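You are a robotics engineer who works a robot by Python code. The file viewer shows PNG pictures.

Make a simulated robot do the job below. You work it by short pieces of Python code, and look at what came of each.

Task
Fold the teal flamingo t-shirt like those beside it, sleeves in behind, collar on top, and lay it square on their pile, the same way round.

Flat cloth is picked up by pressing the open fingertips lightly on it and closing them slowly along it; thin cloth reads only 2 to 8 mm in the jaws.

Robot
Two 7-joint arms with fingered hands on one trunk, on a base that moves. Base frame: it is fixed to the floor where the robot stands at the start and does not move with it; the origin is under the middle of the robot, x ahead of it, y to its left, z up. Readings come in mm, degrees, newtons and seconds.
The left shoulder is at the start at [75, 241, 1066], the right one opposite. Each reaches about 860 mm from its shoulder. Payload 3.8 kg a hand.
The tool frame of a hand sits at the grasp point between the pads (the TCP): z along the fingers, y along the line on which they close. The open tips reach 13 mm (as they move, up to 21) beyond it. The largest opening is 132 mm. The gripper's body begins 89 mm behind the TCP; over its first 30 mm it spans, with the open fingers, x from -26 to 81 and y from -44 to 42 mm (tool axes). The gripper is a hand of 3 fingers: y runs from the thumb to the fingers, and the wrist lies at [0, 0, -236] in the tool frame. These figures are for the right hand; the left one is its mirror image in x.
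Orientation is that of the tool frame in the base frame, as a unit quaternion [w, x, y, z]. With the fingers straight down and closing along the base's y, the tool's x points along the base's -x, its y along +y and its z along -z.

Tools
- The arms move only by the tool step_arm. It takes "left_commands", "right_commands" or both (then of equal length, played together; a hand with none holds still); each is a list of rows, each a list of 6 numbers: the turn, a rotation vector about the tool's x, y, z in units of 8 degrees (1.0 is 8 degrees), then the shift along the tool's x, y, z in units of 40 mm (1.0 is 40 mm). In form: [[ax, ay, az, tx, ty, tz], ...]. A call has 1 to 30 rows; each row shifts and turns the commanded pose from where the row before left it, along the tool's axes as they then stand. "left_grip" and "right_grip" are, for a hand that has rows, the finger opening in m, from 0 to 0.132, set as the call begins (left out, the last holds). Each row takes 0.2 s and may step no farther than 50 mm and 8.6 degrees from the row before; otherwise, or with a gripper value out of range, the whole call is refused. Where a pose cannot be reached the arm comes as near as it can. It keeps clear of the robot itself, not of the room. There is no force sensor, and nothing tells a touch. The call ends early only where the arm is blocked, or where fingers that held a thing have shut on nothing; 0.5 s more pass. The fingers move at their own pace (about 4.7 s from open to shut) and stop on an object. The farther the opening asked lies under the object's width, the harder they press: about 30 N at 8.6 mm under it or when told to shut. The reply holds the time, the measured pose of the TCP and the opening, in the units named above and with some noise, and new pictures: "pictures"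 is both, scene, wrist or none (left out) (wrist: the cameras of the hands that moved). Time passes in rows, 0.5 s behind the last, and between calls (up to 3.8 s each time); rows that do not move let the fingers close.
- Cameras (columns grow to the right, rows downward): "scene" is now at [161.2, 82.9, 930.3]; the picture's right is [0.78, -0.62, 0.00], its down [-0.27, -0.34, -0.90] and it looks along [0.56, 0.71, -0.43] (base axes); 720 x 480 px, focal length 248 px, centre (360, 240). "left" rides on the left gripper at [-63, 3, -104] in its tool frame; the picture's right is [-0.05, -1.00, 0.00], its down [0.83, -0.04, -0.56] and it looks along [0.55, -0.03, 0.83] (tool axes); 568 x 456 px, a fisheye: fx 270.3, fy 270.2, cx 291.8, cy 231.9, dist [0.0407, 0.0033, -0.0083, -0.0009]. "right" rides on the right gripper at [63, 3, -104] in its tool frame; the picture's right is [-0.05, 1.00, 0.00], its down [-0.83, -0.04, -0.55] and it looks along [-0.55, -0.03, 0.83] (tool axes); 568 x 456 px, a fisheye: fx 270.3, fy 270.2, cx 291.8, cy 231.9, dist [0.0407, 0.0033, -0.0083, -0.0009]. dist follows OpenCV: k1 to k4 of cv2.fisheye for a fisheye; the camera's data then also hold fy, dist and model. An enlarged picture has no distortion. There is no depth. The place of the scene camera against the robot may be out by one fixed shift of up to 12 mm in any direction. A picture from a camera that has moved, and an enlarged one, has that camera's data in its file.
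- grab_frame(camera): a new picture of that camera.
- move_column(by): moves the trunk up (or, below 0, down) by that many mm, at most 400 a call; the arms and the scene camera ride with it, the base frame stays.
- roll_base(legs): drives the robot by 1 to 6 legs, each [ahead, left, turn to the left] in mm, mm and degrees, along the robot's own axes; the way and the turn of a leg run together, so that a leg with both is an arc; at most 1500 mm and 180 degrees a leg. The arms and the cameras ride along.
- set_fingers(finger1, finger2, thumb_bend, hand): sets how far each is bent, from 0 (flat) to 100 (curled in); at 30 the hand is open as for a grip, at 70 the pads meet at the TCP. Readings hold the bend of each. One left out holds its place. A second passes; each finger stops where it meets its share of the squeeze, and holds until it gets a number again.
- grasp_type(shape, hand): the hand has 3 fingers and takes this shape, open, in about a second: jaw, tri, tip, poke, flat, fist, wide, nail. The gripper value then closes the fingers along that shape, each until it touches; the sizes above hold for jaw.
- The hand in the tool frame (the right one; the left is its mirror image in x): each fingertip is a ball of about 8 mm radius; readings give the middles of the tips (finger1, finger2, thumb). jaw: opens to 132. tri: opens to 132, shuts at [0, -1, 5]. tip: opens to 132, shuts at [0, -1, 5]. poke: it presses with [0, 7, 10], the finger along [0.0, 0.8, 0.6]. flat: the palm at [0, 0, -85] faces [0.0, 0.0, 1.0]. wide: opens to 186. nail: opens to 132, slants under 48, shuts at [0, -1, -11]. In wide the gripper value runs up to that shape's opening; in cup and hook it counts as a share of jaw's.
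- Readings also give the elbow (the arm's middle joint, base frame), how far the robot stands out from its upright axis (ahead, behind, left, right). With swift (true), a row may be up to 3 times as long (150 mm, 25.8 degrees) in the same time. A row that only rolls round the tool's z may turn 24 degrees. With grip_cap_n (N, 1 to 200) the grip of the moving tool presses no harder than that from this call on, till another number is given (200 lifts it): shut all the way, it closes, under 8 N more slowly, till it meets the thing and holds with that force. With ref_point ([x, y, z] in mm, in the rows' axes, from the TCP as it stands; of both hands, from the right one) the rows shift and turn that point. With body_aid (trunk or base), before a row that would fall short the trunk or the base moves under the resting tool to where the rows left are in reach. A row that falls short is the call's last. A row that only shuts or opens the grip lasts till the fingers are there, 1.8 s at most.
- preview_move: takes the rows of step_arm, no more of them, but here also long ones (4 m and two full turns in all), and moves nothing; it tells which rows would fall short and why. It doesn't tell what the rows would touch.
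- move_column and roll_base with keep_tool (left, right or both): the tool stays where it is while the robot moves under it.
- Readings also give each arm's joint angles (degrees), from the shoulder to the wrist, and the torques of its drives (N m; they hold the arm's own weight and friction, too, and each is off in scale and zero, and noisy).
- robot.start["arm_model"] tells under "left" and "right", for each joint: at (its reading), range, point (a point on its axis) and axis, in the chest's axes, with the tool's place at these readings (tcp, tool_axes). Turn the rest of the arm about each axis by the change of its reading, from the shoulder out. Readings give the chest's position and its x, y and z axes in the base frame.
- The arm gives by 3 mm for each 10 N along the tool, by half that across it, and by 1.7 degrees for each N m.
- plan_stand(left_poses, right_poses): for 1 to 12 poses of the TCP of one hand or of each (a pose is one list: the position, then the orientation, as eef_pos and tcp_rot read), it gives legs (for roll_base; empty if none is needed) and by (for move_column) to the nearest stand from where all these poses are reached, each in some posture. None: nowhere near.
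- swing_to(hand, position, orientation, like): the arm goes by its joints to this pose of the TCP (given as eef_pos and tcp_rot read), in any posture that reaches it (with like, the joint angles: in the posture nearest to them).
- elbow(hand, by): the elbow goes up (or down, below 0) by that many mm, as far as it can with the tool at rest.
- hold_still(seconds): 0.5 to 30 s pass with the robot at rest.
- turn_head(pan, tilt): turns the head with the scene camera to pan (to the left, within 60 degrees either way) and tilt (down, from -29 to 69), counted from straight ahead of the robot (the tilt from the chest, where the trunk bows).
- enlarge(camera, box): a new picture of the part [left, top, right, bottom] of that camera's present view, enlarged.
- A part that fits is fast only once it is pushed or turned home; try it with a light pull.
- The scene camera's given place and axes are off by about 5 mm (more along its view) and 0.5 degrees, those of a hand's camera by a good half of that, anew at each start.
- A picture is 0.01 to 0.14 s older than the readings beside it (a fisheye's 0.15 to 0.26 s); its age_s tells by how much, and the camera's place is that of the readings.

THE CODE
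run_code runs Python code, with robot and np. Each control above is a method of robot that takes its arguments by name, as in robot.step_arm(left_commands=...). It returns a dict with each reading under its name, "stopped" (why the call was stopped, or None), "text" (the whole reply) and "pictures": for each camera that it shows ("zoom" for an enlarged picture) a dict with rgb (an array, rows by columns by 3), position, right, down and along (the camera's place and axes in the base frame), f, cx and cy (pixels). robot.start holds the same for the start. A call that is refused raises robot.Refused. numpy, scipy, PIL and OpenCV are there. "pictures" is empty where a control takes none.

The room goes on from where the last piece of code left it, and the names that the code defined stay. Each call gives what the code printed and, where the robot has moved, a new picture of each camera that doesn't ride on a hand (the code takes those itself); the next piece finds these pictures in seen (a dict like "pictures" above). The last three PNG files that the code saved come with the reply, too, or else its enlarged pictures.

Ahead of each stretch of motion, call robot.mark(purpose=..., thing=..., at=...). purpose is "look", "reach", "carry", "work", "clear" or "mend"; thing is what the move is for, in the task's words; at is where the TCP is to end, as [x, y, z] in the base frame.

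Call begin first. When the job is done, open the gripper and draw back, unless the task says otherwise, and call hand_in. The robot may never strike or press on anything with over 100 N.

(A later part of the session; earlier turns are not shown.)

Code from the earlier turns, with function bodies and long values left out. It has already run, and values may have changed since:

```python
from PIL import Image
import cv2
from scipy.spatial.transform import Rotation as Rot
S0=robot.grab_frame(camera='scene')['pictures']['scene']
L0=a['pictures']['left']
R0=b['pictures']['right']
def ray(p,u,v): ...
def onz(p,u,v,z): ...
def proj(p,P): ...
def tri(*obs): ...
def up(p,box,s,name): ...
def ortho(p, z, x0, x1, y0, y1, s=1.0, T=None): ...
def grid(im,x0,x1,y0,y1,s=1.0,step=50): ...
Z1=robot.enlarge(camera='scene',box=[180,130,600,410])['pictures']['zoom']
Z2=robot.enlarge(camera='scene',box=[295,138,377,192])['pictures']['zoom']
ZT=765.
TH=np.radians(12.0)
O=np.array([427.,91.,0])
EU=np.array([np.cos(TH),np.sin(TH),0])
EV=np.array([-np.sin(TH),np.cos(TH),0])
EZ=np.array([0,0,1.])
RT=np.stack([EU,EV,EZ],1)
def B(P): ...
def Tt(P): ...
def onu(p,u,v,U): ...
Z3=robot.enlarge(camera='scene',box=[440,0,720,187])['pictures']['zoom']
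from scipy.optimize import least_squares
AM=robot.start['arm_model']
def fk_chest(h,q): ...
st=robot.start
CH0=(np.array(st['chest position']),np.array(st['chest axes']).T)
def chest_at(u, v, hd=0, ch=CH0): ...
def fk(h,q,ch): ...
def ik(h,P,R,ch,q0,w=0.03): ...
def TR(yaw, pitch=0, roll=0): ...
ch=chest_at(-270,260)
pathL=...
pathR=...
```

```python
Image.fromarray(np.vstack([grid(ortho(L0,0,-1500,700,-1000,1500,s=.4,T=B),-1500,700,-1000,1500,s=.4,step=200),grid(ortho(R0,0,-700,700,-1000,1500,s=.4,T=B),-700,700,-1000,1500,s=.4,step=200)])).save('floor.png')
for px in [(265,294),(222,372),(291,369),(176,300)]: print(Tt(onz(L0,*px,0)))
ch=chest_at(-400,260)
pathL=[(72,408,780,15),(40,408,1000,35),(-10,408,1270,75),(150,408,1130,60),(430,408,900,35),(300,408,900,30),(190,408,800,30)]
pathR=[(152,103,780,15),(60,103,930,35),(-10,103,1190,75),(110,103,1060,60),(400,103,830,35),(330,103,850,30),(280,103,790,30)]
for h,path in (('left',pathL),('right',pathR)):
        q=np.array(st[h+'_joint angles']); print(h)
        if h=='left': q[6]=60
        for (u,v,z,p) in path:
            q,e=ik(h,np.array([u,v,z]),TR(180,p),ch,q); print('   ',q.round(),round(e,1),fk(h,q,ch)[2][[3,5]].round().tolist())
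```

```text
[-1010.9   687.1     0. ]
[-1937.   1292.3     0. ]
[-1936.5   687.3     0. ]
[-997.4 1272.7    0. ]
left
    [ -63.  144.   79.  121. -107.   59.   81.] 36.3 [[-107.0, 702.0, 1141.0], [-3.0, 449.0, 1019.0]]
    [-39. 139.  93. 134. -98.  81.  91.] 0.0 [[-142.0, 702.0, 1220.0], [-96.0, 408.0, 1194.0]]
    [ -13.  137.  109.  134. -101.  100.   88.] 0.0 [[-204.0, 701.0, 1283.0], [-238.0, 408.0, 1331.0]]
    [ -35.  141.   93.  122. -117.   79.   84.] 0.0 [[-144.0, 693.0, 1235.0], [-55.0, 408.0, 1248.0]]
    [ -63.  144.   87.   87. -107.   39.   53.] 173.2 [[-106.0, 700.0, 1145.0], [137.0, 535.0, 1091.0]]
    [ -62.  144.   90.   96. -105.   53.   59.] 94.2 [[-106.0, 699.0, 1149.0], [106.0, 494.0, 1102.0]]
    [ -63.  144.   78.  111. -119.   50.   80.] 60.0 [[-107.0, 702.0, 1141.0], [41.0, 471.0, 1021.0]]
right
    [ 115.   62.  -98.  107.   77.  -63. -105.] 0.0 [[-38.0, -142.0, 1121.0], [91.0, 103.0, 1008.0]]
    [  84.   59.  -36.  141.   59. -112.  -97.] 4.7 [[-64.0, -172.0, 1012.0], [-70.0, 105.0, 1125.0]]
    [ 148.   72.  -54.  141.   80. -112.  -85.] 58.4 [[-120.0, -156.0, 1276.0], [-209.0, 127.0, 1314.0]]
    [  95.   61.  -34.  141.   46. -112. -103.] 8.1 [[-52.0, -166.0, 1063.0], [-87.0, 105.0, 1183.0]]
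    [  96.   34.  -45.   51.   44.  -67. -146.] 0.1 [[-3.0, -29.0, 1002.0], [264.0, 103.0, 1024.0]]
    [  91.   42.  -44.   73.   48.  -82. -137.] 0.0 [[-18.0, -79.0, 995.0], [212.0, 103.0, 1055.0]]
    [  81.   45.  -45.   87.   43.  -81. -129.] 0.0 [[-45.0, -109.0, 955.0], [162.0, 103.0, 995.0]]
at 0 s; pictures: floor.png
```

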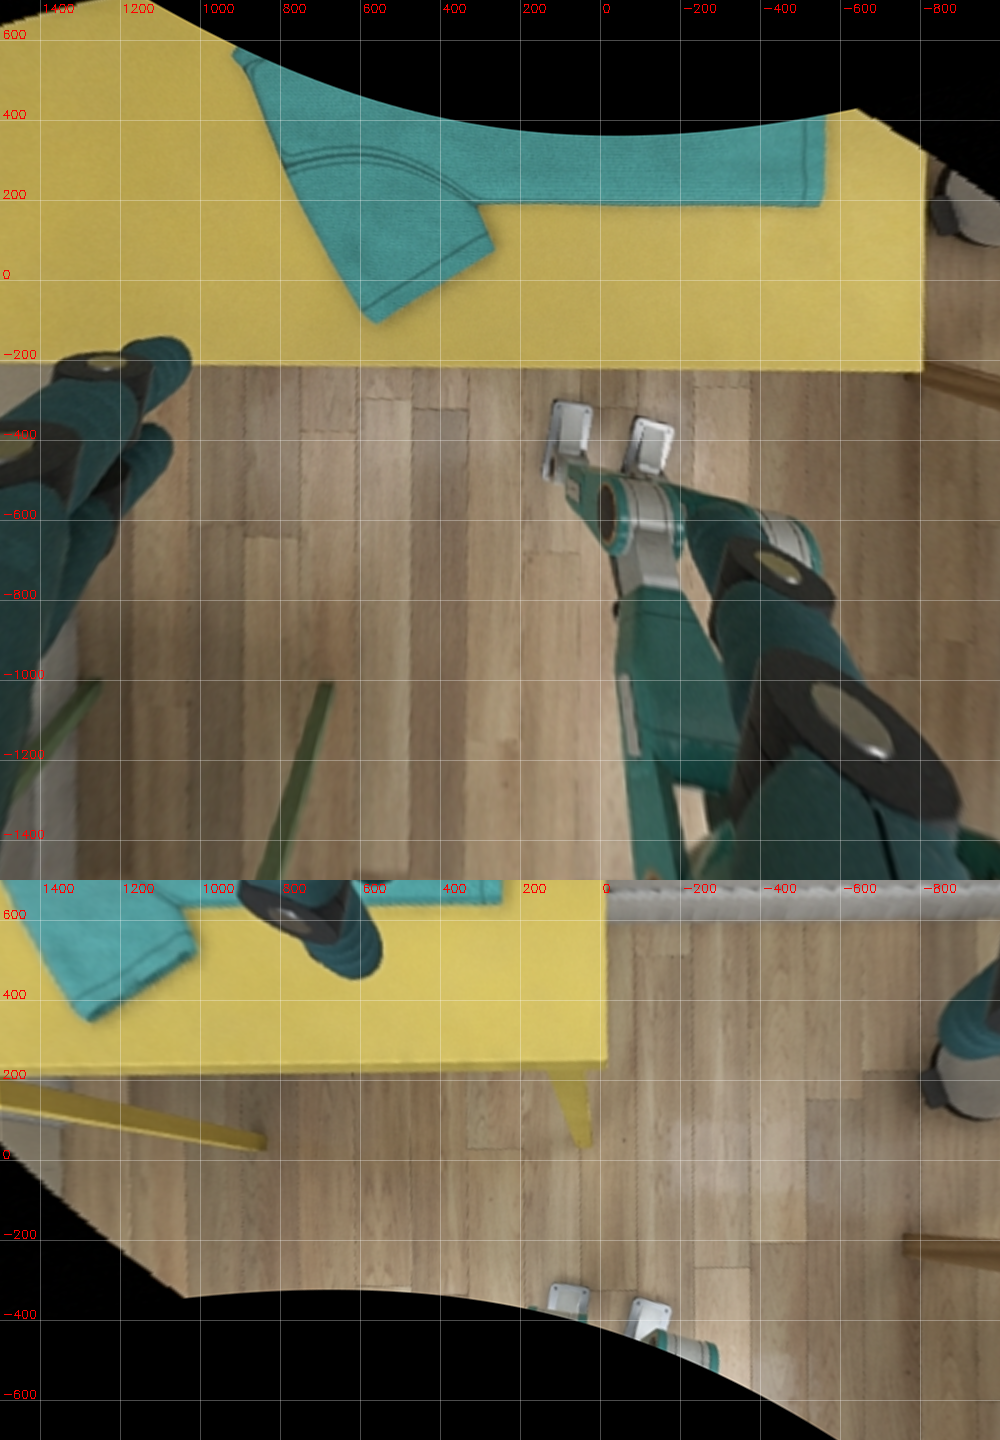

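```python
QL=np.array([95,60,-65,110,-100,80,80.]); QR=np.array([95,60,-65,110,80,-80,-100.])
for ub in (-400,-440):
  ch=chest_at(ub,260)
  for h,P,q0 in (('left',(0,408,1270),QL),('right',(0,103,1190),QR),('left',(30,408,1000),QL),('right',(70,103,930),QR),('left',(450,408,880),QL),('right',(400,103,820),QR)):
    print(ub,h,P)
    for p in (15,30,45,60,75):
        q,e=ik(h,np.array(P),TR(180,p),ch,q0); print('   ',p,q.round(),round(e,1),fk(h,q,ch)[2][[3,5]].round().tolist())
```

```text
-400 left (0, 408, 1270)
    15 [167.  68. -81.  91. -55. 112.  66.] 8.8 [[-153.0, 645.0, 1330.0], [-61.0, 411.0, 1492.0]]
    30 [162.  70. -68. 103. -67. 112.  73.] 0.0 [[-148.0, 660.0, 1316.0], [-118.0, 408.0, 1475.0]]
    45 [156.  72. -57. 116. -78. 112.  79.] 0.0 [[-140.0, 672.0, 1299.0], [-167.0, 408.0, 1437.0]]
    60 [152.  73. -50. 128. -89. 112.  85.] 0.0 [[-135.0, 680.0, 1286.0], [-205.0, 408.0, 1388.0]]
    75 [ 149.   74.  -49.  141. -102.  112.   90.] 0.0 [[-133.0, 687.0, 1278.0], [-228.0, 408.0, 1331.0]]
-400 right (0, 103, 1190)
    15 [ 148.   72.  -64.  107.  120. -112. -104.] 0.0 [[-116.0, -153.0, 1274.0], [-61.0, 103.0, 1418.0]]
    30 [ 143.   73.  -52.  119.  109. -112.  -97.] 0.0 [[-113.0, -163.0, 1259.0], [-118.0, 103.0, 1395.0]]
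    45 [ 140.   74.  -45.  131.   99. -112.  -92.] 0.0 [[-112.0, -170.0, 1249.0], [-167.0, 103.0, 1357.0]]
    60 [ 139.   74.  -45.  141.   88. -112.  -87.] 7.9 [[-113.0, -172.0, 1248.0], [-200.0, 105.0, 1317.0]]
    75 [ 145.   72.  -52.  141.   77. -112.  -86.] 54.6 [[-113.0, -158.0, 1265.0], [-199.0, 125.0, 1310.0]]
-400 left (30, 408, 1000)
    15 [115.  71. -55. 128. -82. 101.  85.] 0.0 [[-70.0, 696.0, 1157.0], [-31.0, 408.0, 1228.0]]
    30 [115.  72. -55. 140. -94.  99.  93.] 0.0 [[-77.0, 703.0, 1158.0], [-88.0, 408.0, 1205.0]]
    45 [ 106.   63.  -45.  141. -109.  112.   93.] 39.7 [[-45.0, 674.0, 1111.0], [-97.0, 391.0, 1191.0]]
    60 [ 115.   59.  -62.  141. -124.  112.  100.] 81.2 [[-30.0, 644.0, 1137.0], [-102.0, 354.0, 1160.0]]
    75 [ 167.   20. -134.  141. -128.   89.  167.] 98.4 [[-105.0, 397.0, 1323.0], [-138.0, 310.0, 1038.0]]
-400 right (70, 103, 930)
    15 [ 106.   70.  -60.  125.   87.  -94. -101.] 0.0 [[-68.0, -183.0, 1119.0], [9.0, 103.0, 1158.0]]
    30 [104.  72. -60. 137.  71. -93. -91.] 0.0 [[-76.0, -194.0, 1113.0], [-48.0, 103.0, 1135.0]]
    45 [  81.   56.  -38.  141.   45. -112. -101.] 24.5 [[-65.0, -164.0, 989.0], [-70.0, 112.0, 1105.0]]
    60 [  50.   -0.  -13.  141.  -25. -108. -169.] 50.2 [[-188.0, 67.0, 777.0], [-89.0, 137.0, 1051.0]]
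    75 [  25.   -8.  -19.  141.  -35.  -65. -169.] 52.3 [[-328.0, 86.0, 749.0], [-125.0, 142.0, 961.0]]
-400 left (450, 408, 880)
    15 [118.  24. -80.  11. -89.  68.  13.] 67.3 [[9.0, 455.0, 1091.0], [306.0, 419.0, 1097.0]]
    30 [116.  23. -77.  11. -95.  58.  16.] 22.6 [[8.0, 452.0, 1082.0], [305.0, 412.0, 1080.0]]
    45 [ 110.   35.  -75.   40. -118.   49.   40.] 0.1 [[9.0, 527.0, 1065.0], [283.0, 408.0, 1047.0]]
    60 [ 104.   41.  -77.   58. -146.   43.   68.] 0.0 [[-1.0, 572.0, 1044.0], [245.0, 408.0, 998.0]]
    75 [ 128.   29. -144.   61. -161.   36.  144.] 10.9 [[8.0, 488.0, 1131.0], [225.0, 398.0, 947.0]]
-400 right (400, 103, 820)
    15 [ 113.   22.  -75.   11.   87.  -69. -167.] 27.4 [[8.0, 63.0, 1064.0], [305.0, 99.0, 1046.0]]
    30 [ 107.   35.  -72.   40.   70.  -60. -146.] 0.1 [[7.0, -13.0, 1049.0], [282.0, 103.0, 1025.0]]
    45 [ 102.   44.  -76.   63.   50.  -50. -122.] 0.0 [[-6.0, -70.0, 1038.0], [233.0, 103.0, 987.0]]
    60 [  94.   46.  -74.   73.   21.  -48. -101.] 0.0 [[-20.0, -93.0, 1006.0], [195.0, 103.0, 938.0]]
    75 [ 88.  45. -75.  74.  -8. -48. -81.] 0.0 [[-31.0, -96.0, 973.0], [172.0, 103.0, 881.0]]
-440 left (0, 408, 1270)
    15 [167.  64. -86.  83. -58. 112.  59.] 0.1 [[-184.0, 627.0, 1335.0], [-61.0, 408.0, 1498.0]]
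    30 [158.  68. -67.  97. -72. 112.  68.] 0.0 [[-169.0, 650.0, 1307.0], [-118.0, 408.0, 1475.0]]
    45 [150.  70. -55. 111. -85. 112.  74.] 0.0 [[-159.0, 665.0, 1284.0], [-167.0, 408.0, 1437.0]]
    60 [144.  71. -47. 125. -97. 112.  79.] 0.0 [[-151.0, 675.0, 1265.0], [-205.0, 408.0, 1388.0]]
    75 [ 140.   73.  -46.  137. -111.  111.   84.] 0.0 [[-149.0, 685.0, 1251.0], [-228.0, 408.0, 1331.0]]
-440 right (0, 103, 1190)
    15 [ 146.   69.  -65.  100.  115. -112. -110.] 0.0 [[-143.0, -143.0, 1269.0], [-61.0, 103.0, 1418.0]]
    30 [ 139.   71.  -52.  113.  103. -112. -103.] 0.0 [[-138.0, -157.0, 1247.0], [-118.0, 103.0, 1395.0]]
    45 [ 135.   73.  -47.  126.   92. -110.  -98.] 0.0 [[-141.0, -169.0, 1236.0], [-167.0, 103.0, 1357.0]]
    60 [ 133.   75.  -46.  139.   80. -109.  -92.] 0.0 [[-146.0, -179.0, 1228.0], [-205.0, 103.0, 1308.0]]
    75 [ 131.   71.  -46.  141.   65. -112.  -93.] 36.7 [[-128.0, -165.0, 1220.0], [-205.0, 115.0, 1289.0]]
-440 left (30, 408, 1000)
    15 [115.  68. -56. 120. -85. 100.  78.] 0.0 [[-102.0, 688.0, 1151.0], [-31.0, 408.0, 1228.0]]
    30 [113.  71. -56. 133. -98.  98.  86.] 0.0 [[-113.0, 701.0, 1150.0], [-88.0, 408.0, 1205.0]]
    45 [  97.   62.  -40.  141. -119.  112.   86.] 11.2 [[-90.0, 684.0, 1073.0], [-125.0, 404.0, 1173.0]]
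    60 [  98.   59.  -48.  141. -137.  112.   86.] 51.8 [[-80.0, 668.0, 1065.0], [-124.0, 383.0, 1143.0]]
    75 [ 167.   29. -142.  141. -141.   83.  162.] 71.9 [[-138.0, 449.0, 1332.0], [-144.0, 348.0, 1050.0]]
-440 right (70, 103, 930)
    15 [ 107.   67.  -61.  116.   85.  -93. -107.] 0.0 [[-98.0, -173.0, 1115.0], [9.0, 103.0, 1158.0]]
    30 [104.  71. -62. 129.  69. -90. -98.] 0.0 [[-111.0, -188.0, 1110.0], [-48.0, 103.0, 1135.0]]
    45 [ 99.  71. -63. 140.  49. -92. -89.] 0.0 [[-116.0, -195.0, 1091.0], [-97.0, 103.0, 1097.0]]
    60 [  50.    3.   -8.  141.  -17. -105. -169.] 17.0 [[-223.0, 47.0, 777.0], [-118.0, 112.0, 1049.0]]
    75 [  33.   -2.  -13.  141.  -25.  -73. -169.] 22.9 [[-318.0, 54.0, 748.0], [-141.0, 117.0, 981.0]]
-440 left (450, 408, 880)
    15 [117.  24. -82.  11. -87.  64.  13.] 99.4 [[-31.0, 457.0, 1088.0], [266.0, 423.0, 1092.0]]
    30 [116.  23. -81.  11. -92.  54.  15.] 55.9 [[-31.0, 454.0, 1078.0], [265.0, 417.0, 1073.0]]
    45 [ 113.   22.  -77.   11. -102.   41.   20.] 17.2 [[-32.0, 452.0, 1063.0], [263.0, 411.0, 1044.0]]
    60 [ 108.   31.  -81.   34. -133.   32.   55.] 0.1 [[-31.0, 512.0, 1045.0], [245.0, 408.0, 998.0]]
    75 [ 121.   26. -143.   43. -161.   26.  142.] 0.6 [[-29.0, 479.0, 1087.0], [222.0, 408.0, 941.0]]
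-440 right (400, 103, 820)
    15 [ 113.   23.  -78.   11.   89.  -65. -167.] 59.5 [[-32.0, 61.0, 1062.0], [265.0, 94.0, 1043.0]]
    30 [ 111.   22.  -74.   11.   81.  -54. -164.] 16.0 [[-33.0, 64.0, 1051.0], [263.0, 100.0, 1023.0]]
    45 [ 104.   35.  -77.   43.   58.  -44. -134.] 0.1 [[-35.0, -20.0, 1036.0], [233.0, 103.0, 987.0]]
    60 [  98.   40.  -77.   58.   26.  -40. -106.] 0.0 [[-47.0, -56.0, 1010.0], [195.0, 103.0, 938.0]]
    75 [ 91.  39. -75.  60.  -8. -40. -81.] 0.1 [[-59.0, -63.0, 975.0], [172.0, 103.0, 881.0]]
at 0 s; pictures: none, as the robot has not moved
```

```python
tgt=B([-390,260,0]); print(tgt)
robot.mark(purpose='reach',thing='teal flamingo t-shirt',at=B([72,408,900]).tolist())
r=robot.roll_base(legs=[[float(tgt[0]-1),float(tgt[1]+0.8),12.0]])
print(r['text'])
r=robot.turn_head(pan=0,tilt=20)
print(r['text'])
last=r
```

```text
[ -8.5 264.2   0. ]
t: 3.1
left_eef_pos: [254.3, 785.0, 996.4]
left_tcp_rot: [0.005, -0.101, 0.995, -0.001]
left_grip_width: 131.9
left_shape: jaw
left_bend: [30.0, 30.0, 30.0]
left_fingertips: [[-12.0, 74.2, 5.2], [12.1, 74.1, 4.8], [0.6, -74.5, 3.5]]
left_joint angles: [48.0, 130.0, -22.3, 107.4, -54.2, 81.1, -76.6]
left_joint torques: [4.56, 13.34, 5.22, -2.82, 0.07, 0.1, -0.09]
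left_elbow: [-46.2, 770.9, 1259.0]
right_eef_pos: [305.4, 404.1, 1035.0]
right_tcp_rot: [0.004, -0.105, 0.994, 0.001]
right_grip_width: 131.9
right_shape: jaw
right_bend: [30.0, 30.0, 30.0]
right_fingertips: [[11.9, 73.1, 5.5], [-12.1, 73.2, 5.1], [0.2, -74.8, 3.7]]
right_joint angles: [138.2, 34.4, -69.3, 99.4, 114.8, -96.2, 8.4]
right_joint torques: [12.08, 7.01, 8.72, -2.51, -0.04, 0.01, -0.04]
right_elbow: [382.1, 119.0, 1226.0]
trunk travel left (down, up): [-377.0, 105.0]
robot x, y, heading: [-37.0, 263.6, 11.8]
stands out: [480.0, 280.0, 570.0, 310.0]
chest position: [2.8, 269.7, 1076.2]
chest axes: [[0.8752, 0.1846, -0.4471], [-0.2062, 0.9785, 0.0004], [0.4376, 0.0918, 0.8945]]
head pan, tilt: [51.5, 25.6]
t: 4.7
left_eef_pos: [254.0, 785.9, 996.3]
left_tcp_rot: [0.005, -0.101, 0.995, -0.001]
left_grip_width: 131.9
left_shape: jaw
left_bend: [30.0, 30.0, 30.0]
left_fingertips: [[-12.0, 74.2, 5.2], [12.1, 74.1, 4.8], [0.6, -74.5, 3.5]]
left_joint angles: [48.0, 130.0, -22.3, 107.4, -54.2, 81.1, -76.6]
left_joint torques: [5.14, 13.56, 5.06, -2.74, 0.12, 0.09, -0.1]
left_elbow: [-46.1, 772.0, 1259.3]
right_eef_pos: [305.6, 405.0, 1035.0]
right_tcp_rot: [0.004, -0.105, 0.994, 0.001]
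right_grip_width: 131.9
right_shape: jaw
right_bend: [30.0, 30.0, 30.0]
right_fingertips: [[11.9, 73.1, 5.5], [-12.1, 73.2, 5.1], [0.2, -74.8, 3.7]]
right_joint angles: [138.1, 34.4, -69.3, 99.4, 114.8, -96.2, 8.4]
right_joint torques: [12.33, 6.41, 8.63, -3.01, 0.04, -0.01, -0.01]
right_elbow: [382.1, 119.0, 1226.0]
trunk travel left (down, up): [-377.0, 105.0]
robot x, y, heading: [-37.0, 264.0, 11.8]
stands out: [480.0, 280.0, 570.0, 310.0]
chest position: [2.6, 270.6, 1076.3]
chest axes: [[0.8752, 0.1845, -0.4471], [-0.2063, 0.9785, 0.0], [0.4375, 0.0922, 0.8945]]
head pan, tilt: [0.1, 19.9]
at 5 s; pictures: scene
```

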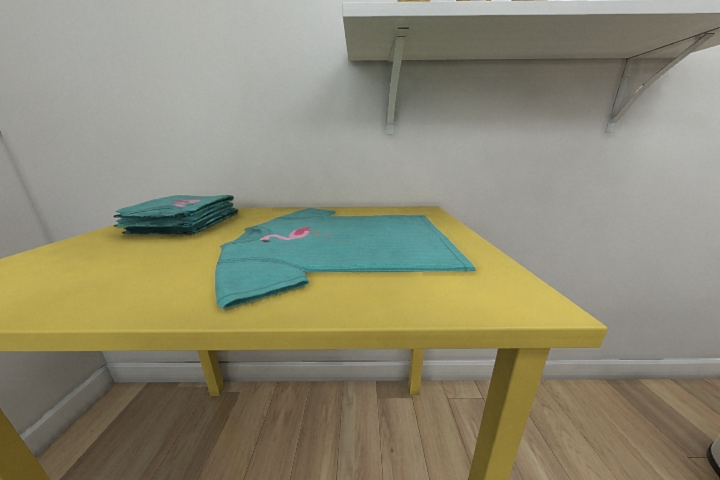

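```python
S1=seen['scene']
def wrist(name='w.png',s=1):
    L=robot.grab_frame(camera='left')['pictures']['left']; R=robot.grab_frame(camera='right')['pictures']['right']
    im=Image.fromarray(np.hstack([L['rgb'],R['rgb']])); im=im.resize((int(im.width*s),int(im.height*s)),Image.LANCZOS); im.save(name); return L,R
L1,R1=wrist(s=1.5)
print(Tt(S1['position']),Tt(L1['position']),Tt(R1['position']))
print('shelf',tri((S0,501,13),(S1,348,60)),Tt(tri((S0,501,13),(S1,348,60))[0]),Tt(onz(S1,343,16,1177)))
print('table corner',Tt(tri((S1,607,327),(L0,527,135),(R0,310,155),(S0,579,319))[0]))
Z4=robot.enlarge(camera='scene',box=[100,170,490,330])['pictures']['zoom']; Image.fromarray(Z4['rgb']).save('z.png')
Image.fromarray(np.vstack([grid(ortho(R1,770,-50,650,-50,950,T=B),-50,650,-50,950),grid(ortho(L1,770,-50,350,-50,950,T=B),-50,350,-50,950)])).save('o2.png')
```

```text
[-215.3  263.8  940.9] [  37.4  718.5 1100.5] [-117.2  334.6 1138. ]
shelf (array([ 974.7,  512. , 1183.1]), [1.5, 1.5]) [ 623.2  297.9 1183.1] [ 365.2  295.6 1177. ]
table corner [  0.4   1.  765.5]
at 5 s; pictures: w.png, z.png, o2.png
```

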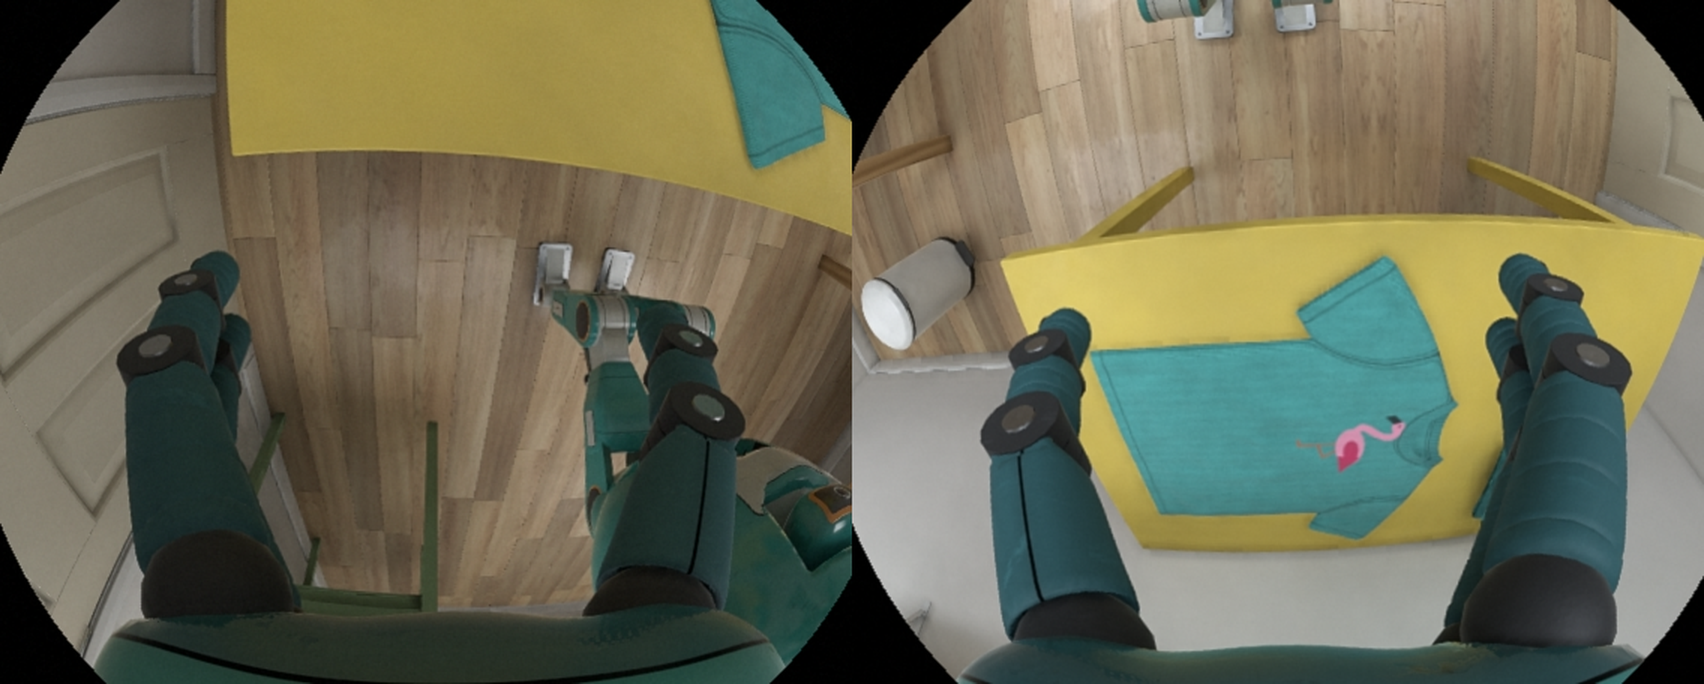

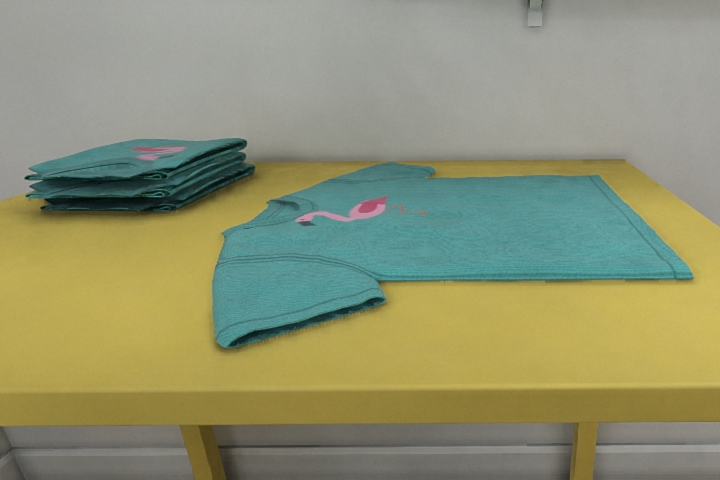

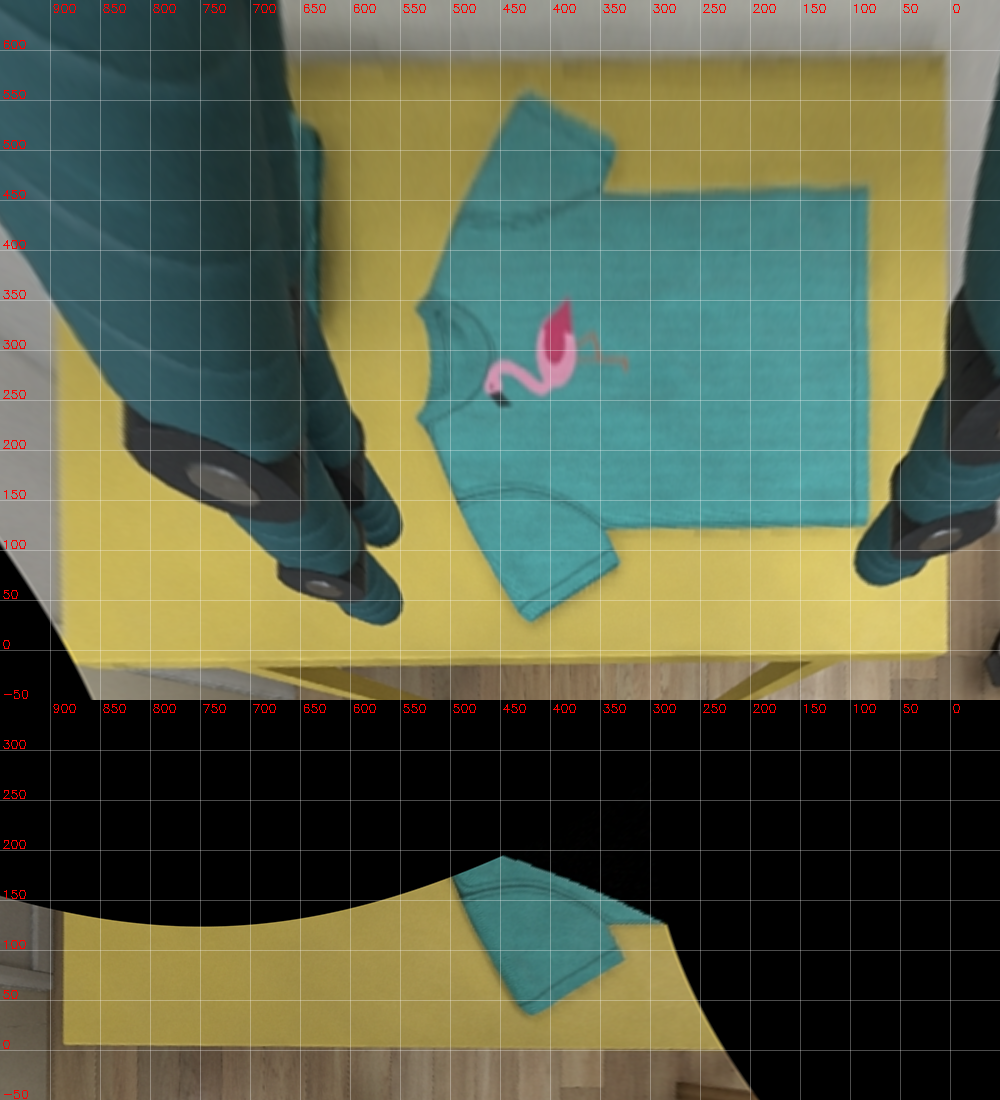

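```python
from scipy.spatial.transform import Slerp
from scipy.interpolate import PchipInterpolator
def q2R(q): return Rot.from_quat([q[1],q[2],q[3],q[0]]).as_matrix()
def R2q(R): q=Rot.from_matrix(R).as_quat(); return [float(q[3]),float(q[0]),float(q[1]),float(q[2])]
def meas(r,h): return Tt(r[h+'_eef_pos']), RT.T@q2R(r[h+'_tcp_rot'])
CMD={h:meas(last,h) for h in ('left','right')}
def sample(h,wps,ns):
    # wps: list of (P,R); ns: rows per leg; smooth through the waypoints
    P=np.array([CMD[h][0]]+[np.array(w[0],float) for w in wps]); Rs=Rot.from_matrix([CMD[h][1]]+[w[1] for w in wps])
    t=np.r_[0,np.cumsum(ns)]; tt=np.arange(1,t[-1]+1)
    if len(wps)>1: pp=PchipInterpolator(t,P)(tt)
    else: pp=P[0]+(P[1]-P[0])*(tt/t[-1])[:,None]
    return list(zip(pp,Slerp(t,Rs)(tt).as_matrix()))
def torows(h,poses):
    p,R=CMD[h]; rows=[]
    for P,Q in poses:
        rows.append([float(x) for x in np.r_[np.degrees(Rot.from_matrix(R.T@Q).as_rotvec())/8,R.T@(P-p)/40]]); p,R=P,Q
    return rows
def plan(L=None,R=None,ns=None):
    out={}
    for h,w in (('left',L),('right',R)):
        if w is not None:
            ps=sample(h,w,ns); rows=torows(h,ps); a=np.array(rows)
            out[h]=(ps,rows); print(h,'rows',len(rows),'max turn %.1f max shift %.1f'%(np.linalg.norm(a[:,:3],axis=1).max()*8,np.linalg.norm(a[:,3:],axis=1).max()*40))
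    return out
def pv(pl):
    r=robot.preview_move(**{h+'_commands':pl[h][1] for h in pl}); print(r['text']); return r
def show(r):
    print('t',r['t'],'stopped',r['stopped'])
    for h in ('left','right'):
        p,R=meas(r,h); print(h,'pos',p,'cmd err',p-CMD[h][0],'ang err %.1f'%np.degrees(Rot.from_matrix(R@CMD[h][1].T).magnitude()),'grip',r[h+'_grip_width'],'q',np.array(r[h+'_joint angles']).round())
        print('    tips',r[h+'_fingertips'],'tq',r[h+'_joint torques'])
def run(pl,gl=None,gr=None,**kw):
    global last
    a={h+'_commands':pl[h][1] for h in pl}
    if gl is not None: a['left_grip']=gl/1000
    if gr is not None: a['right_grip']=gr/1000
    r=robot.step_arm(**a,**kw); last=r
    for h in pl: CMD[h]=pl[h][0][-1]
    ex=[l for l in r['text'].split('\n') if not l.startswith(('left_','right_','t:','trunk travel','robot x','stands out','chest ','head pan'))]
    if ex: print('\n'.join(ex))
    show(r); return r
def chnow(r=None):
    r=r or last
    return Tt(r['chest position']), RT.T@np.array(r['chest axes']).T
def simik(pl,every=3):
    for h in pl:
        q=np.array(last[h+'_joint angles']); ch=chnow()
        for i,(P,R) in enumerate(pl[h][0]):
            q,e=ik(h,P,R,ch,q)
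            if i%every==every-1 or i==len(pl[h][0])-1 or e>2: print(h,i,P.round(),q.round(),round(e,1),'elbow',fk(h,q,ch)[2][3].round())
pl=plan(L=[((72,412,850),TR(180))],R=[((152,106,850),TR(180))],ns=[14])
pv(pl); simik(pl)
```

```text
left rows 14 max turn 6.5 max shift 25.0
right rows 14 max turn 6.4 max shift 25.5
every row is in reach
left fingertips at the last pose, as now bent (base frame): [[337.0, 505.0, 845.0], [342.0, 481.0, 845.0], [485.0, 524.0, 846.0]]
right fingertips at the last pose, as now bent (base frame): [[484.0, 199.0, 845.0], [479.0, 223.0, 845.0], [627.0, 242.0, 846.0]]
left 2 [ -4. 651. 965.] [ 25. 134.  -2. 112. -51.  71. -49.] 0.0 elbow [-281.  739. 1279.]
left 5 [ 17. 586. 934.] [  6. 144.  11. 112. -46.  60. -24.] 0.0 elbow [-232.  691. 1301.]
left 8 [ 37. 520. 902.] [-16. 144.  37. 109. -55.  61.  11.] 0.0 elbow [-178.  685. 1266.]
left 11 [ 58. 455. 871.] [-60. 144.  90. 105. -79.  78.  46.] 8.5 elbow [-125.  701. 1157.]
left 12 [ 65. 434. 860.] [-61. 144.  90. 107. -80.  76.  54.] 26.8 elbow [-124.  702. 1153.]
left 13 [ 72. 412. 850.] [-62. 144.  90. 108. -81.  73.  62.] 45.4 elbow [-124.  703. 1150.]
right 2 [ -9. 284. 995.] [130.  41. -69. 103. 109. -96. -17.] 0.0 elbow [ -27.  -12. 1188.]
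right 5 [ 35. 235. 956.] [122.  48. -70. 103. 103. -96. -45.] 0.0 elbow [ -27.  -56. 1155.]
right 8 [ 79. 187. 916.] [116.  53. -71. 100.  98. -94. -74.] 0.0 elbow [ -34.  -90. 1128.]
right 11 [123. 138. 876.] [ 110.   56.  -72.   94.   94.  -91. -105.] 0.0 elbow [ -41. -112. 1106.]
right 13 [152. 106. 850.] [ 108.   57.  -73.   87.   92.  -89. -125.] 0.0 elbow [ -44. -120. 1093.]
at 5 s; pictures: scene
```

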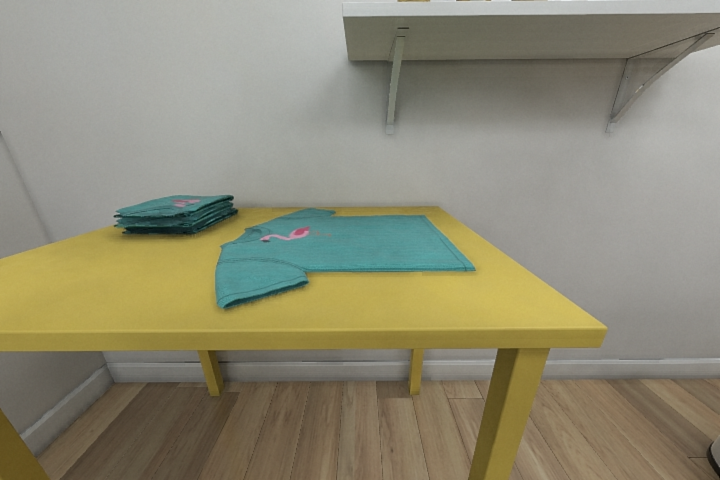

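```python
pl2=plan(L=[((72,412,850),TR(180)),((72,412,780),TR(180)),((50,412,1000),TR(180,15)),((10,412,1270),TR(180,35)),((170,412,1100),TR(180,35)),((440,412,900),TR(180,45)),((320,412,920),TR(180,35)),((200,412,800),TR(180,30))],
 R=[((152,106,850),TR(180)),((152,106,780),TR(180)),((90,106,930),TR(180,15)),((10,106,1190),TR(180,35)),((130,106,1030),TR(180,35)),((400,106,830),TR(180,45)),((340,106,850),TR(180,35)),((280,106,790),TR(180,30))],ns=[6,2,4,4,4,4,3,3])
pv(pl2);
```

```text
left rows 30 max turn 15.1 max shift 111.3
right rows 30 max turn 15.0 max shift 111.8
every row is in reach
left fingertips at the last pose, as now bent (base frame): [[475.0, 534.0, 759.0], [480.0, 511.0, 759.0], [603.0, 549.0, 834.0]]
right fingertips at the last pose, as now bent (base frame): [[621.0, 228.0, 748.0], [616.0, 252.0, 748.0], [744.0, 267.0, 824.0]]
at 5 s; pictures: scene
```

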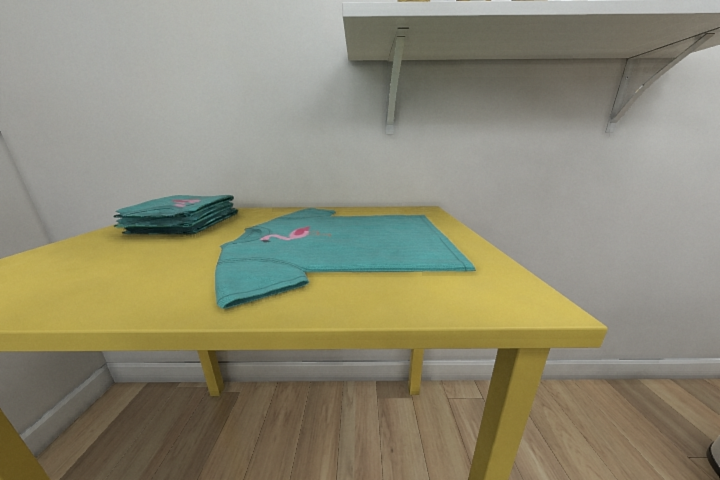

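```python
robot.mark(purpose='reach',thing='teal flamingo t-shirt (near sleeve and hem corner)',at=B([72,412,780]).tolist())
r=run(pl,gl=50,gr=50)
L2,R2=wrist(s=1.5)
Image.fromarray(np.hstack([grid(ortho(L2,770,-30,250,250,560,s=2,T=B),-30,250,250,560,s=2,step=25),grid(ortho(R2,770,-30,250,-20,290,s=2,T=B),-30,250,-20,290,s=2,step=25)])).save('o2.png')
```

```text
left joints allow a turn about the tool's z of: [240.0, -100.0]
right joints allow a turn about the tool's z of: [290.0, -40.0]
t 9.3 stopped None
left pos [ 72.  411.4 850. ] cmd err [ 0.  -0.6  0. ] ang err 0.2 grip 50.3 q [101.  61. -65. 108. -90.  93.  69.]
    tips [[-12.2, 32.3, 5.5], [11.9, 32.2, 5.4], [0.1, -34.3, 4.7]] tq [14.48, 7.36, 6.27, 0.25, 0.06, 0.08, -0.13]
right pos [151.6 106.4 849.8] cmd err [-0.4  0.4 -0.2] ang err 0.1 grip 50.0 q [ 107.   56.  -73.   88.   92.  -89. -125.]
    tips [[12.3, 33.7, 4.8], [-11.8, 33.3, 4.9], [-1.2, -33.7, 3.4]] tq [14.82, 7.68, 9.67, 0.02, -0.06, -0.02, 0.02]
at 9 s; pictures: scene, w.png, o2.png
```

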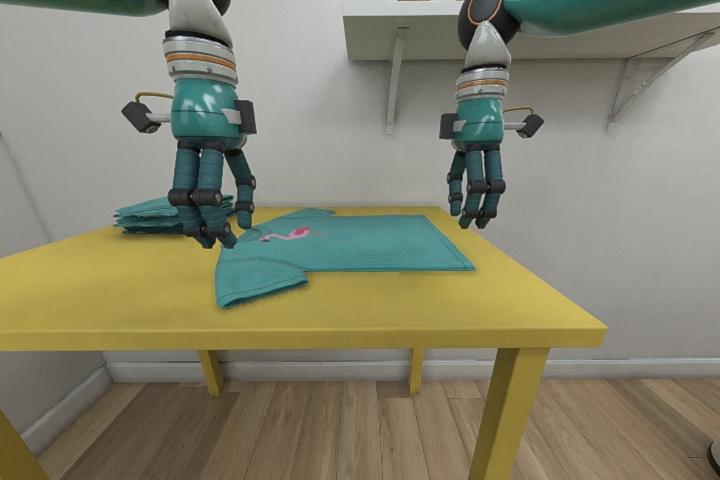

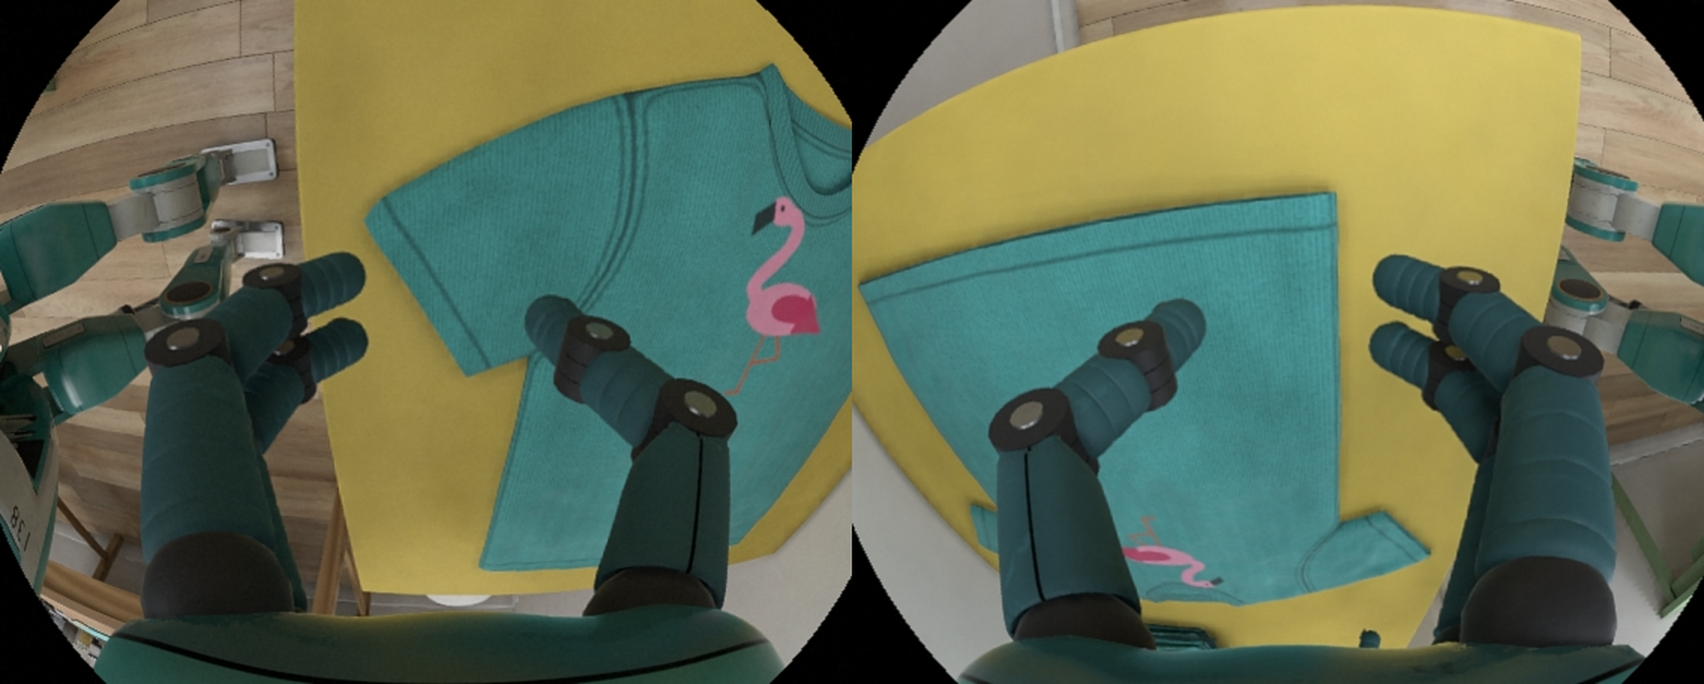

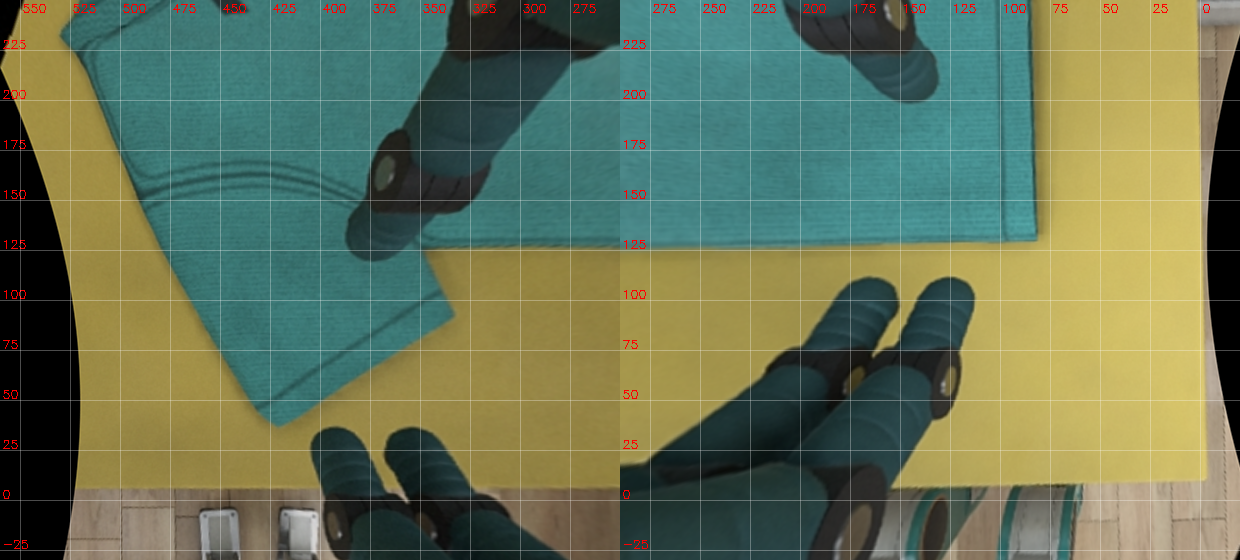

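```python
print('table corner',Tt(tri((R2,485,23),(L2,242,394),(L0,527,135),(R0,310,155))[0]),tri((R2,485,23),(L2,242,394),(L0,527,135),(R0,310,155))[1])
print('hem corner',Tt(tri((R2,322.5,128),(L2,320,379),(L0,493,48))[0]))
print('sleeve low',Tt(tri((R2,353,341),(L2,311,251),(L0,314,77))[0]))
pl=plan(L=[((82,418,796),TR(180)),((82,418,782),TR(180))],R=[((166,106,796),TR(180)),((166,106,782),TR(180))],ns=[3,3])
r=run(pl)
L3,R3=wrist(s=1.5)
Image.fromarray(robot.enlarge(camera='scene',box=[170,200,520,330])['pictures']['zoom']['rgb']).save('z.png')
```

```text
table corner [  2.3  -3.4 761.3] [2.4, 3.0, 3.3, 6.5]
hem corner [129.8  81.4 768. ]
sleeve low [ 92.1 327.6 768.9]
left rows 6 max turn 0.0 max shift 24.0
right rows 6 max turn 0.0 max shift 24.3
left joints allow a turn about the tool's z of: [240.0, -100.0]
right joints allow a turn about the tool's z of: [300.0, -40.0]
t 11.0 stopped None
left pos [ 82.5 417.9 782.4] cmd err [ 0.5 -0.1  0.4] ang err 0.1 grip 50.3 q [ 94.  59. -68. 105. -97.  87.  66.]
    tips [[-12.2, 32.3, 5.5], [11.9, 32.2, 5.4], [0.1, -34.3, 4.7]] tq [14.39, 7.85, 6.14, 0.89, 0.15, 0.14, -0.11]
right pos [166.2 106.4 781.6] cmd err [ 0.2  0.4 -0.4] ang err 0.2 grip 50.0 q [ 101.   52.  -74.   82.   87.  -84. -128.]
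    tips [[12.3, 33.7, 4.8], [-11.8, 33.3, 4.9], [-1.2, -33.7, 3.4]] tq [14.6, 8.49, 9.39, 0.45, -0.06, -0.02, 0.01]
at 11 s; pictures: scene, w.png, z.png
```

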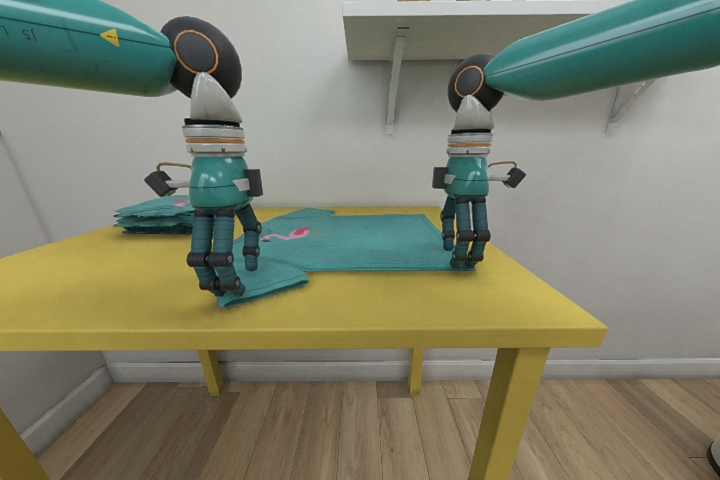

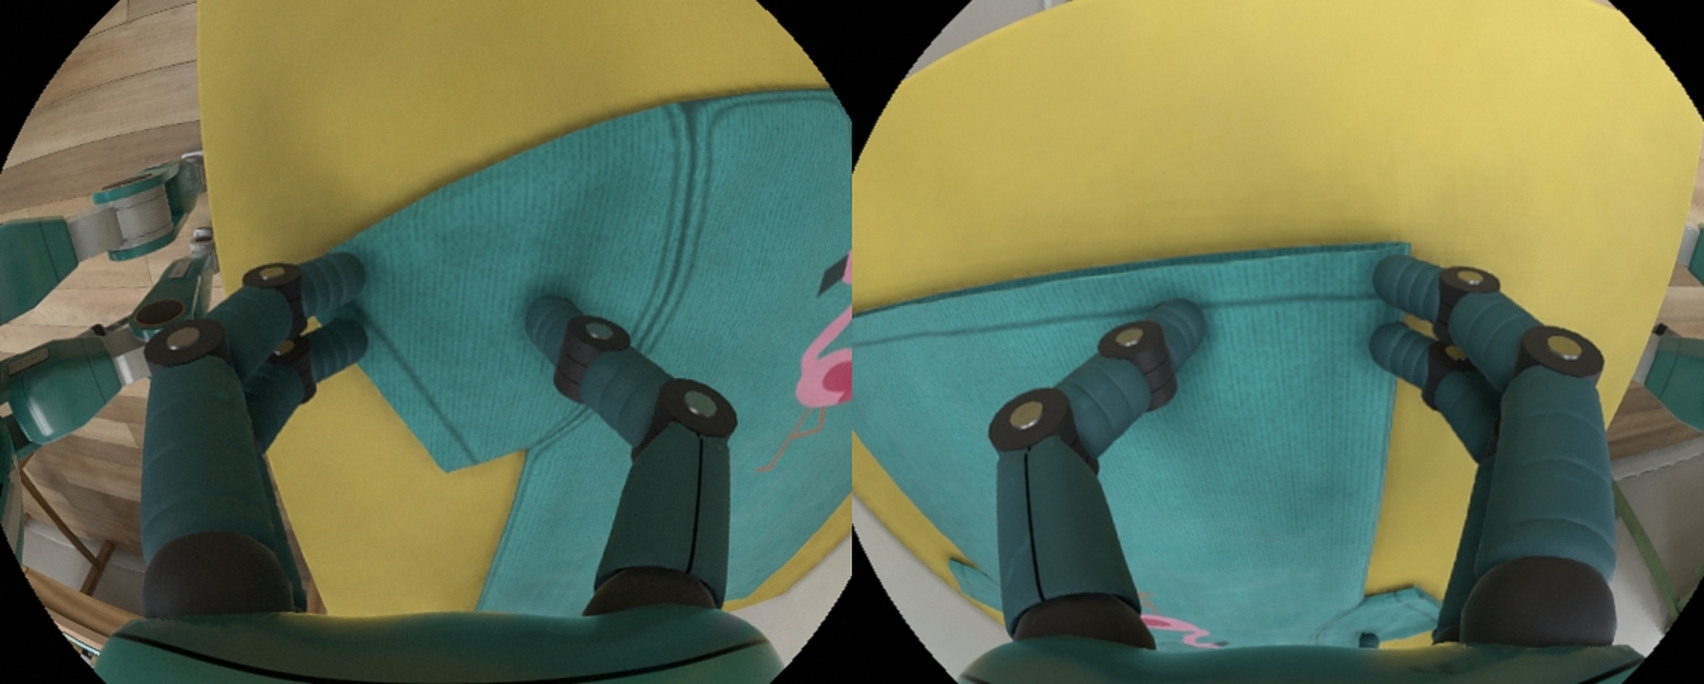

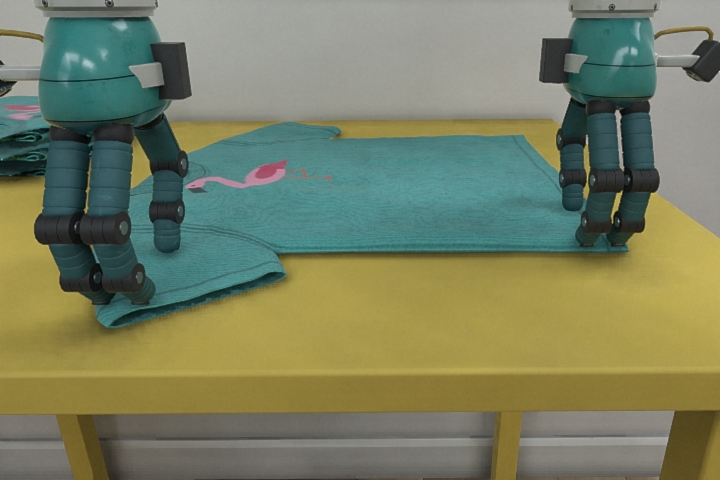

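```python
pl=plan(L=[((83,418,777),TR(180))],R=[((167,106,777),TR(180))],ns=[2])
r=run(pl)
Image.fromarray(robot.enlarge(camera='scene',box=[170,200,520,330])['pictures']['zoom']['rgb']).save('z.png')
```

```text
left rows 2 max turn 0.0 max shift 2.5
right rows 2 max turn 0.0 max shift 2.5
left joints allow a turn about the tool's z of: [230.0, -110.0]
right joints allow a turn about the tool's z of: [300.0, -40.0]
t 11.6 stopped None
left pos [ 83.  417.8 777.1] cmd err [-0.  -0.2  0.1] ang err 0.1 grip 50.3 q [ 94.  59. -68. 104. -98.  86.  66.]
    tips [[-12.2, 32.3, 5.5], [11.9, 32.2, 5.4], [0.1, -34.3, 4.7]] tq [14.38, 7.02, 6.12, 0.58, 0.08, 0.1, -0.11]
right pos [167.3 106.3 779.8] cmd err [0.3 0.3 2.8] ang err 0.3 grip 50.0 q [ 101.   52.  -74.   82.   87.  -83. -128.]
    tips [[12.3, 33.7, 4.8], [-11.8, 33.3, 4.9], [-1.2, -33.7, 3.4]] tq [11.97, 6.92, 6.88, 0.4, -0.09, 0.11, 0.0]
at 12 s; pictures: scene, z.png
```

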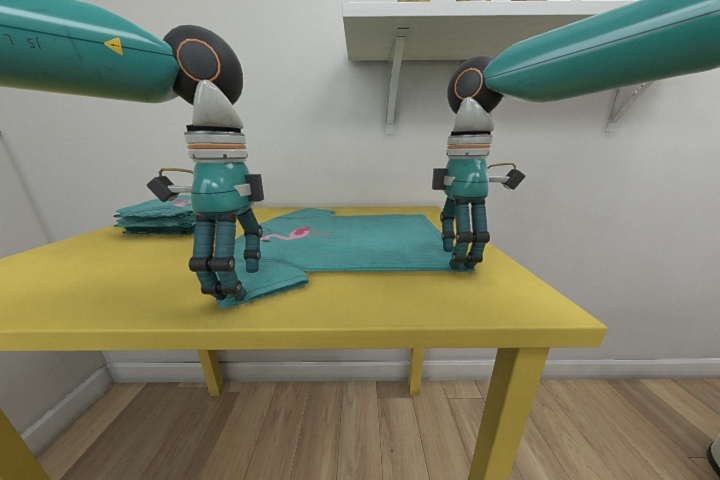

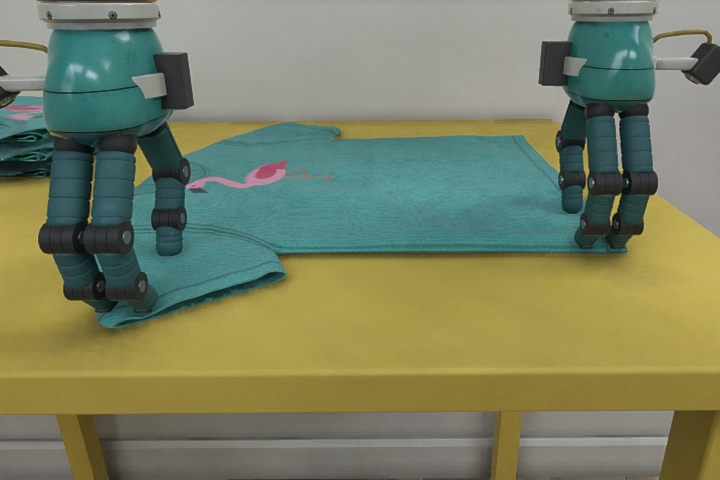

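```python
pl=plan(L=[((83,418,773.5),TR(180))],ns=[2])
r=run(pl)
```

```text
left rows 2 max turn 0.0 max shift 1.8
left joints allow a turn about the tool's z of: [230.0, -110.0]
t 12.5 stopped None
left pos [ 82.9 417.8 776.2] cmd err [-0.1 -0.2  2.7] ang err 0.1 grip 50.3 q [ 94.  59. -68. 104. -98.  86.  66.]
    tips [[-12.2, 32.3, 5.5], [11.9, 32.2, 5.4], [0.1, -34.3, 4.7]] tq [12.55, 6.28, 4.8, 0.39, 0.23, 0.02, -0.11]
right pos [167.1 106.3 779.8] cmd err [0.1 0.3 2.8] ang err 0.4 grip 50.0 q [ 101.   52.  -74.   82.   87.  -83. -128.]
    tips [[12.3, 33.7, 4.8], [-11.8, 33.3, 4.9], [-1.2, -33.7, 3.4]] tq [12.44, 6.16, 7.1, 0.03, 0.0, -0.04, -0.05]
at 12 s; pictures: scene
```

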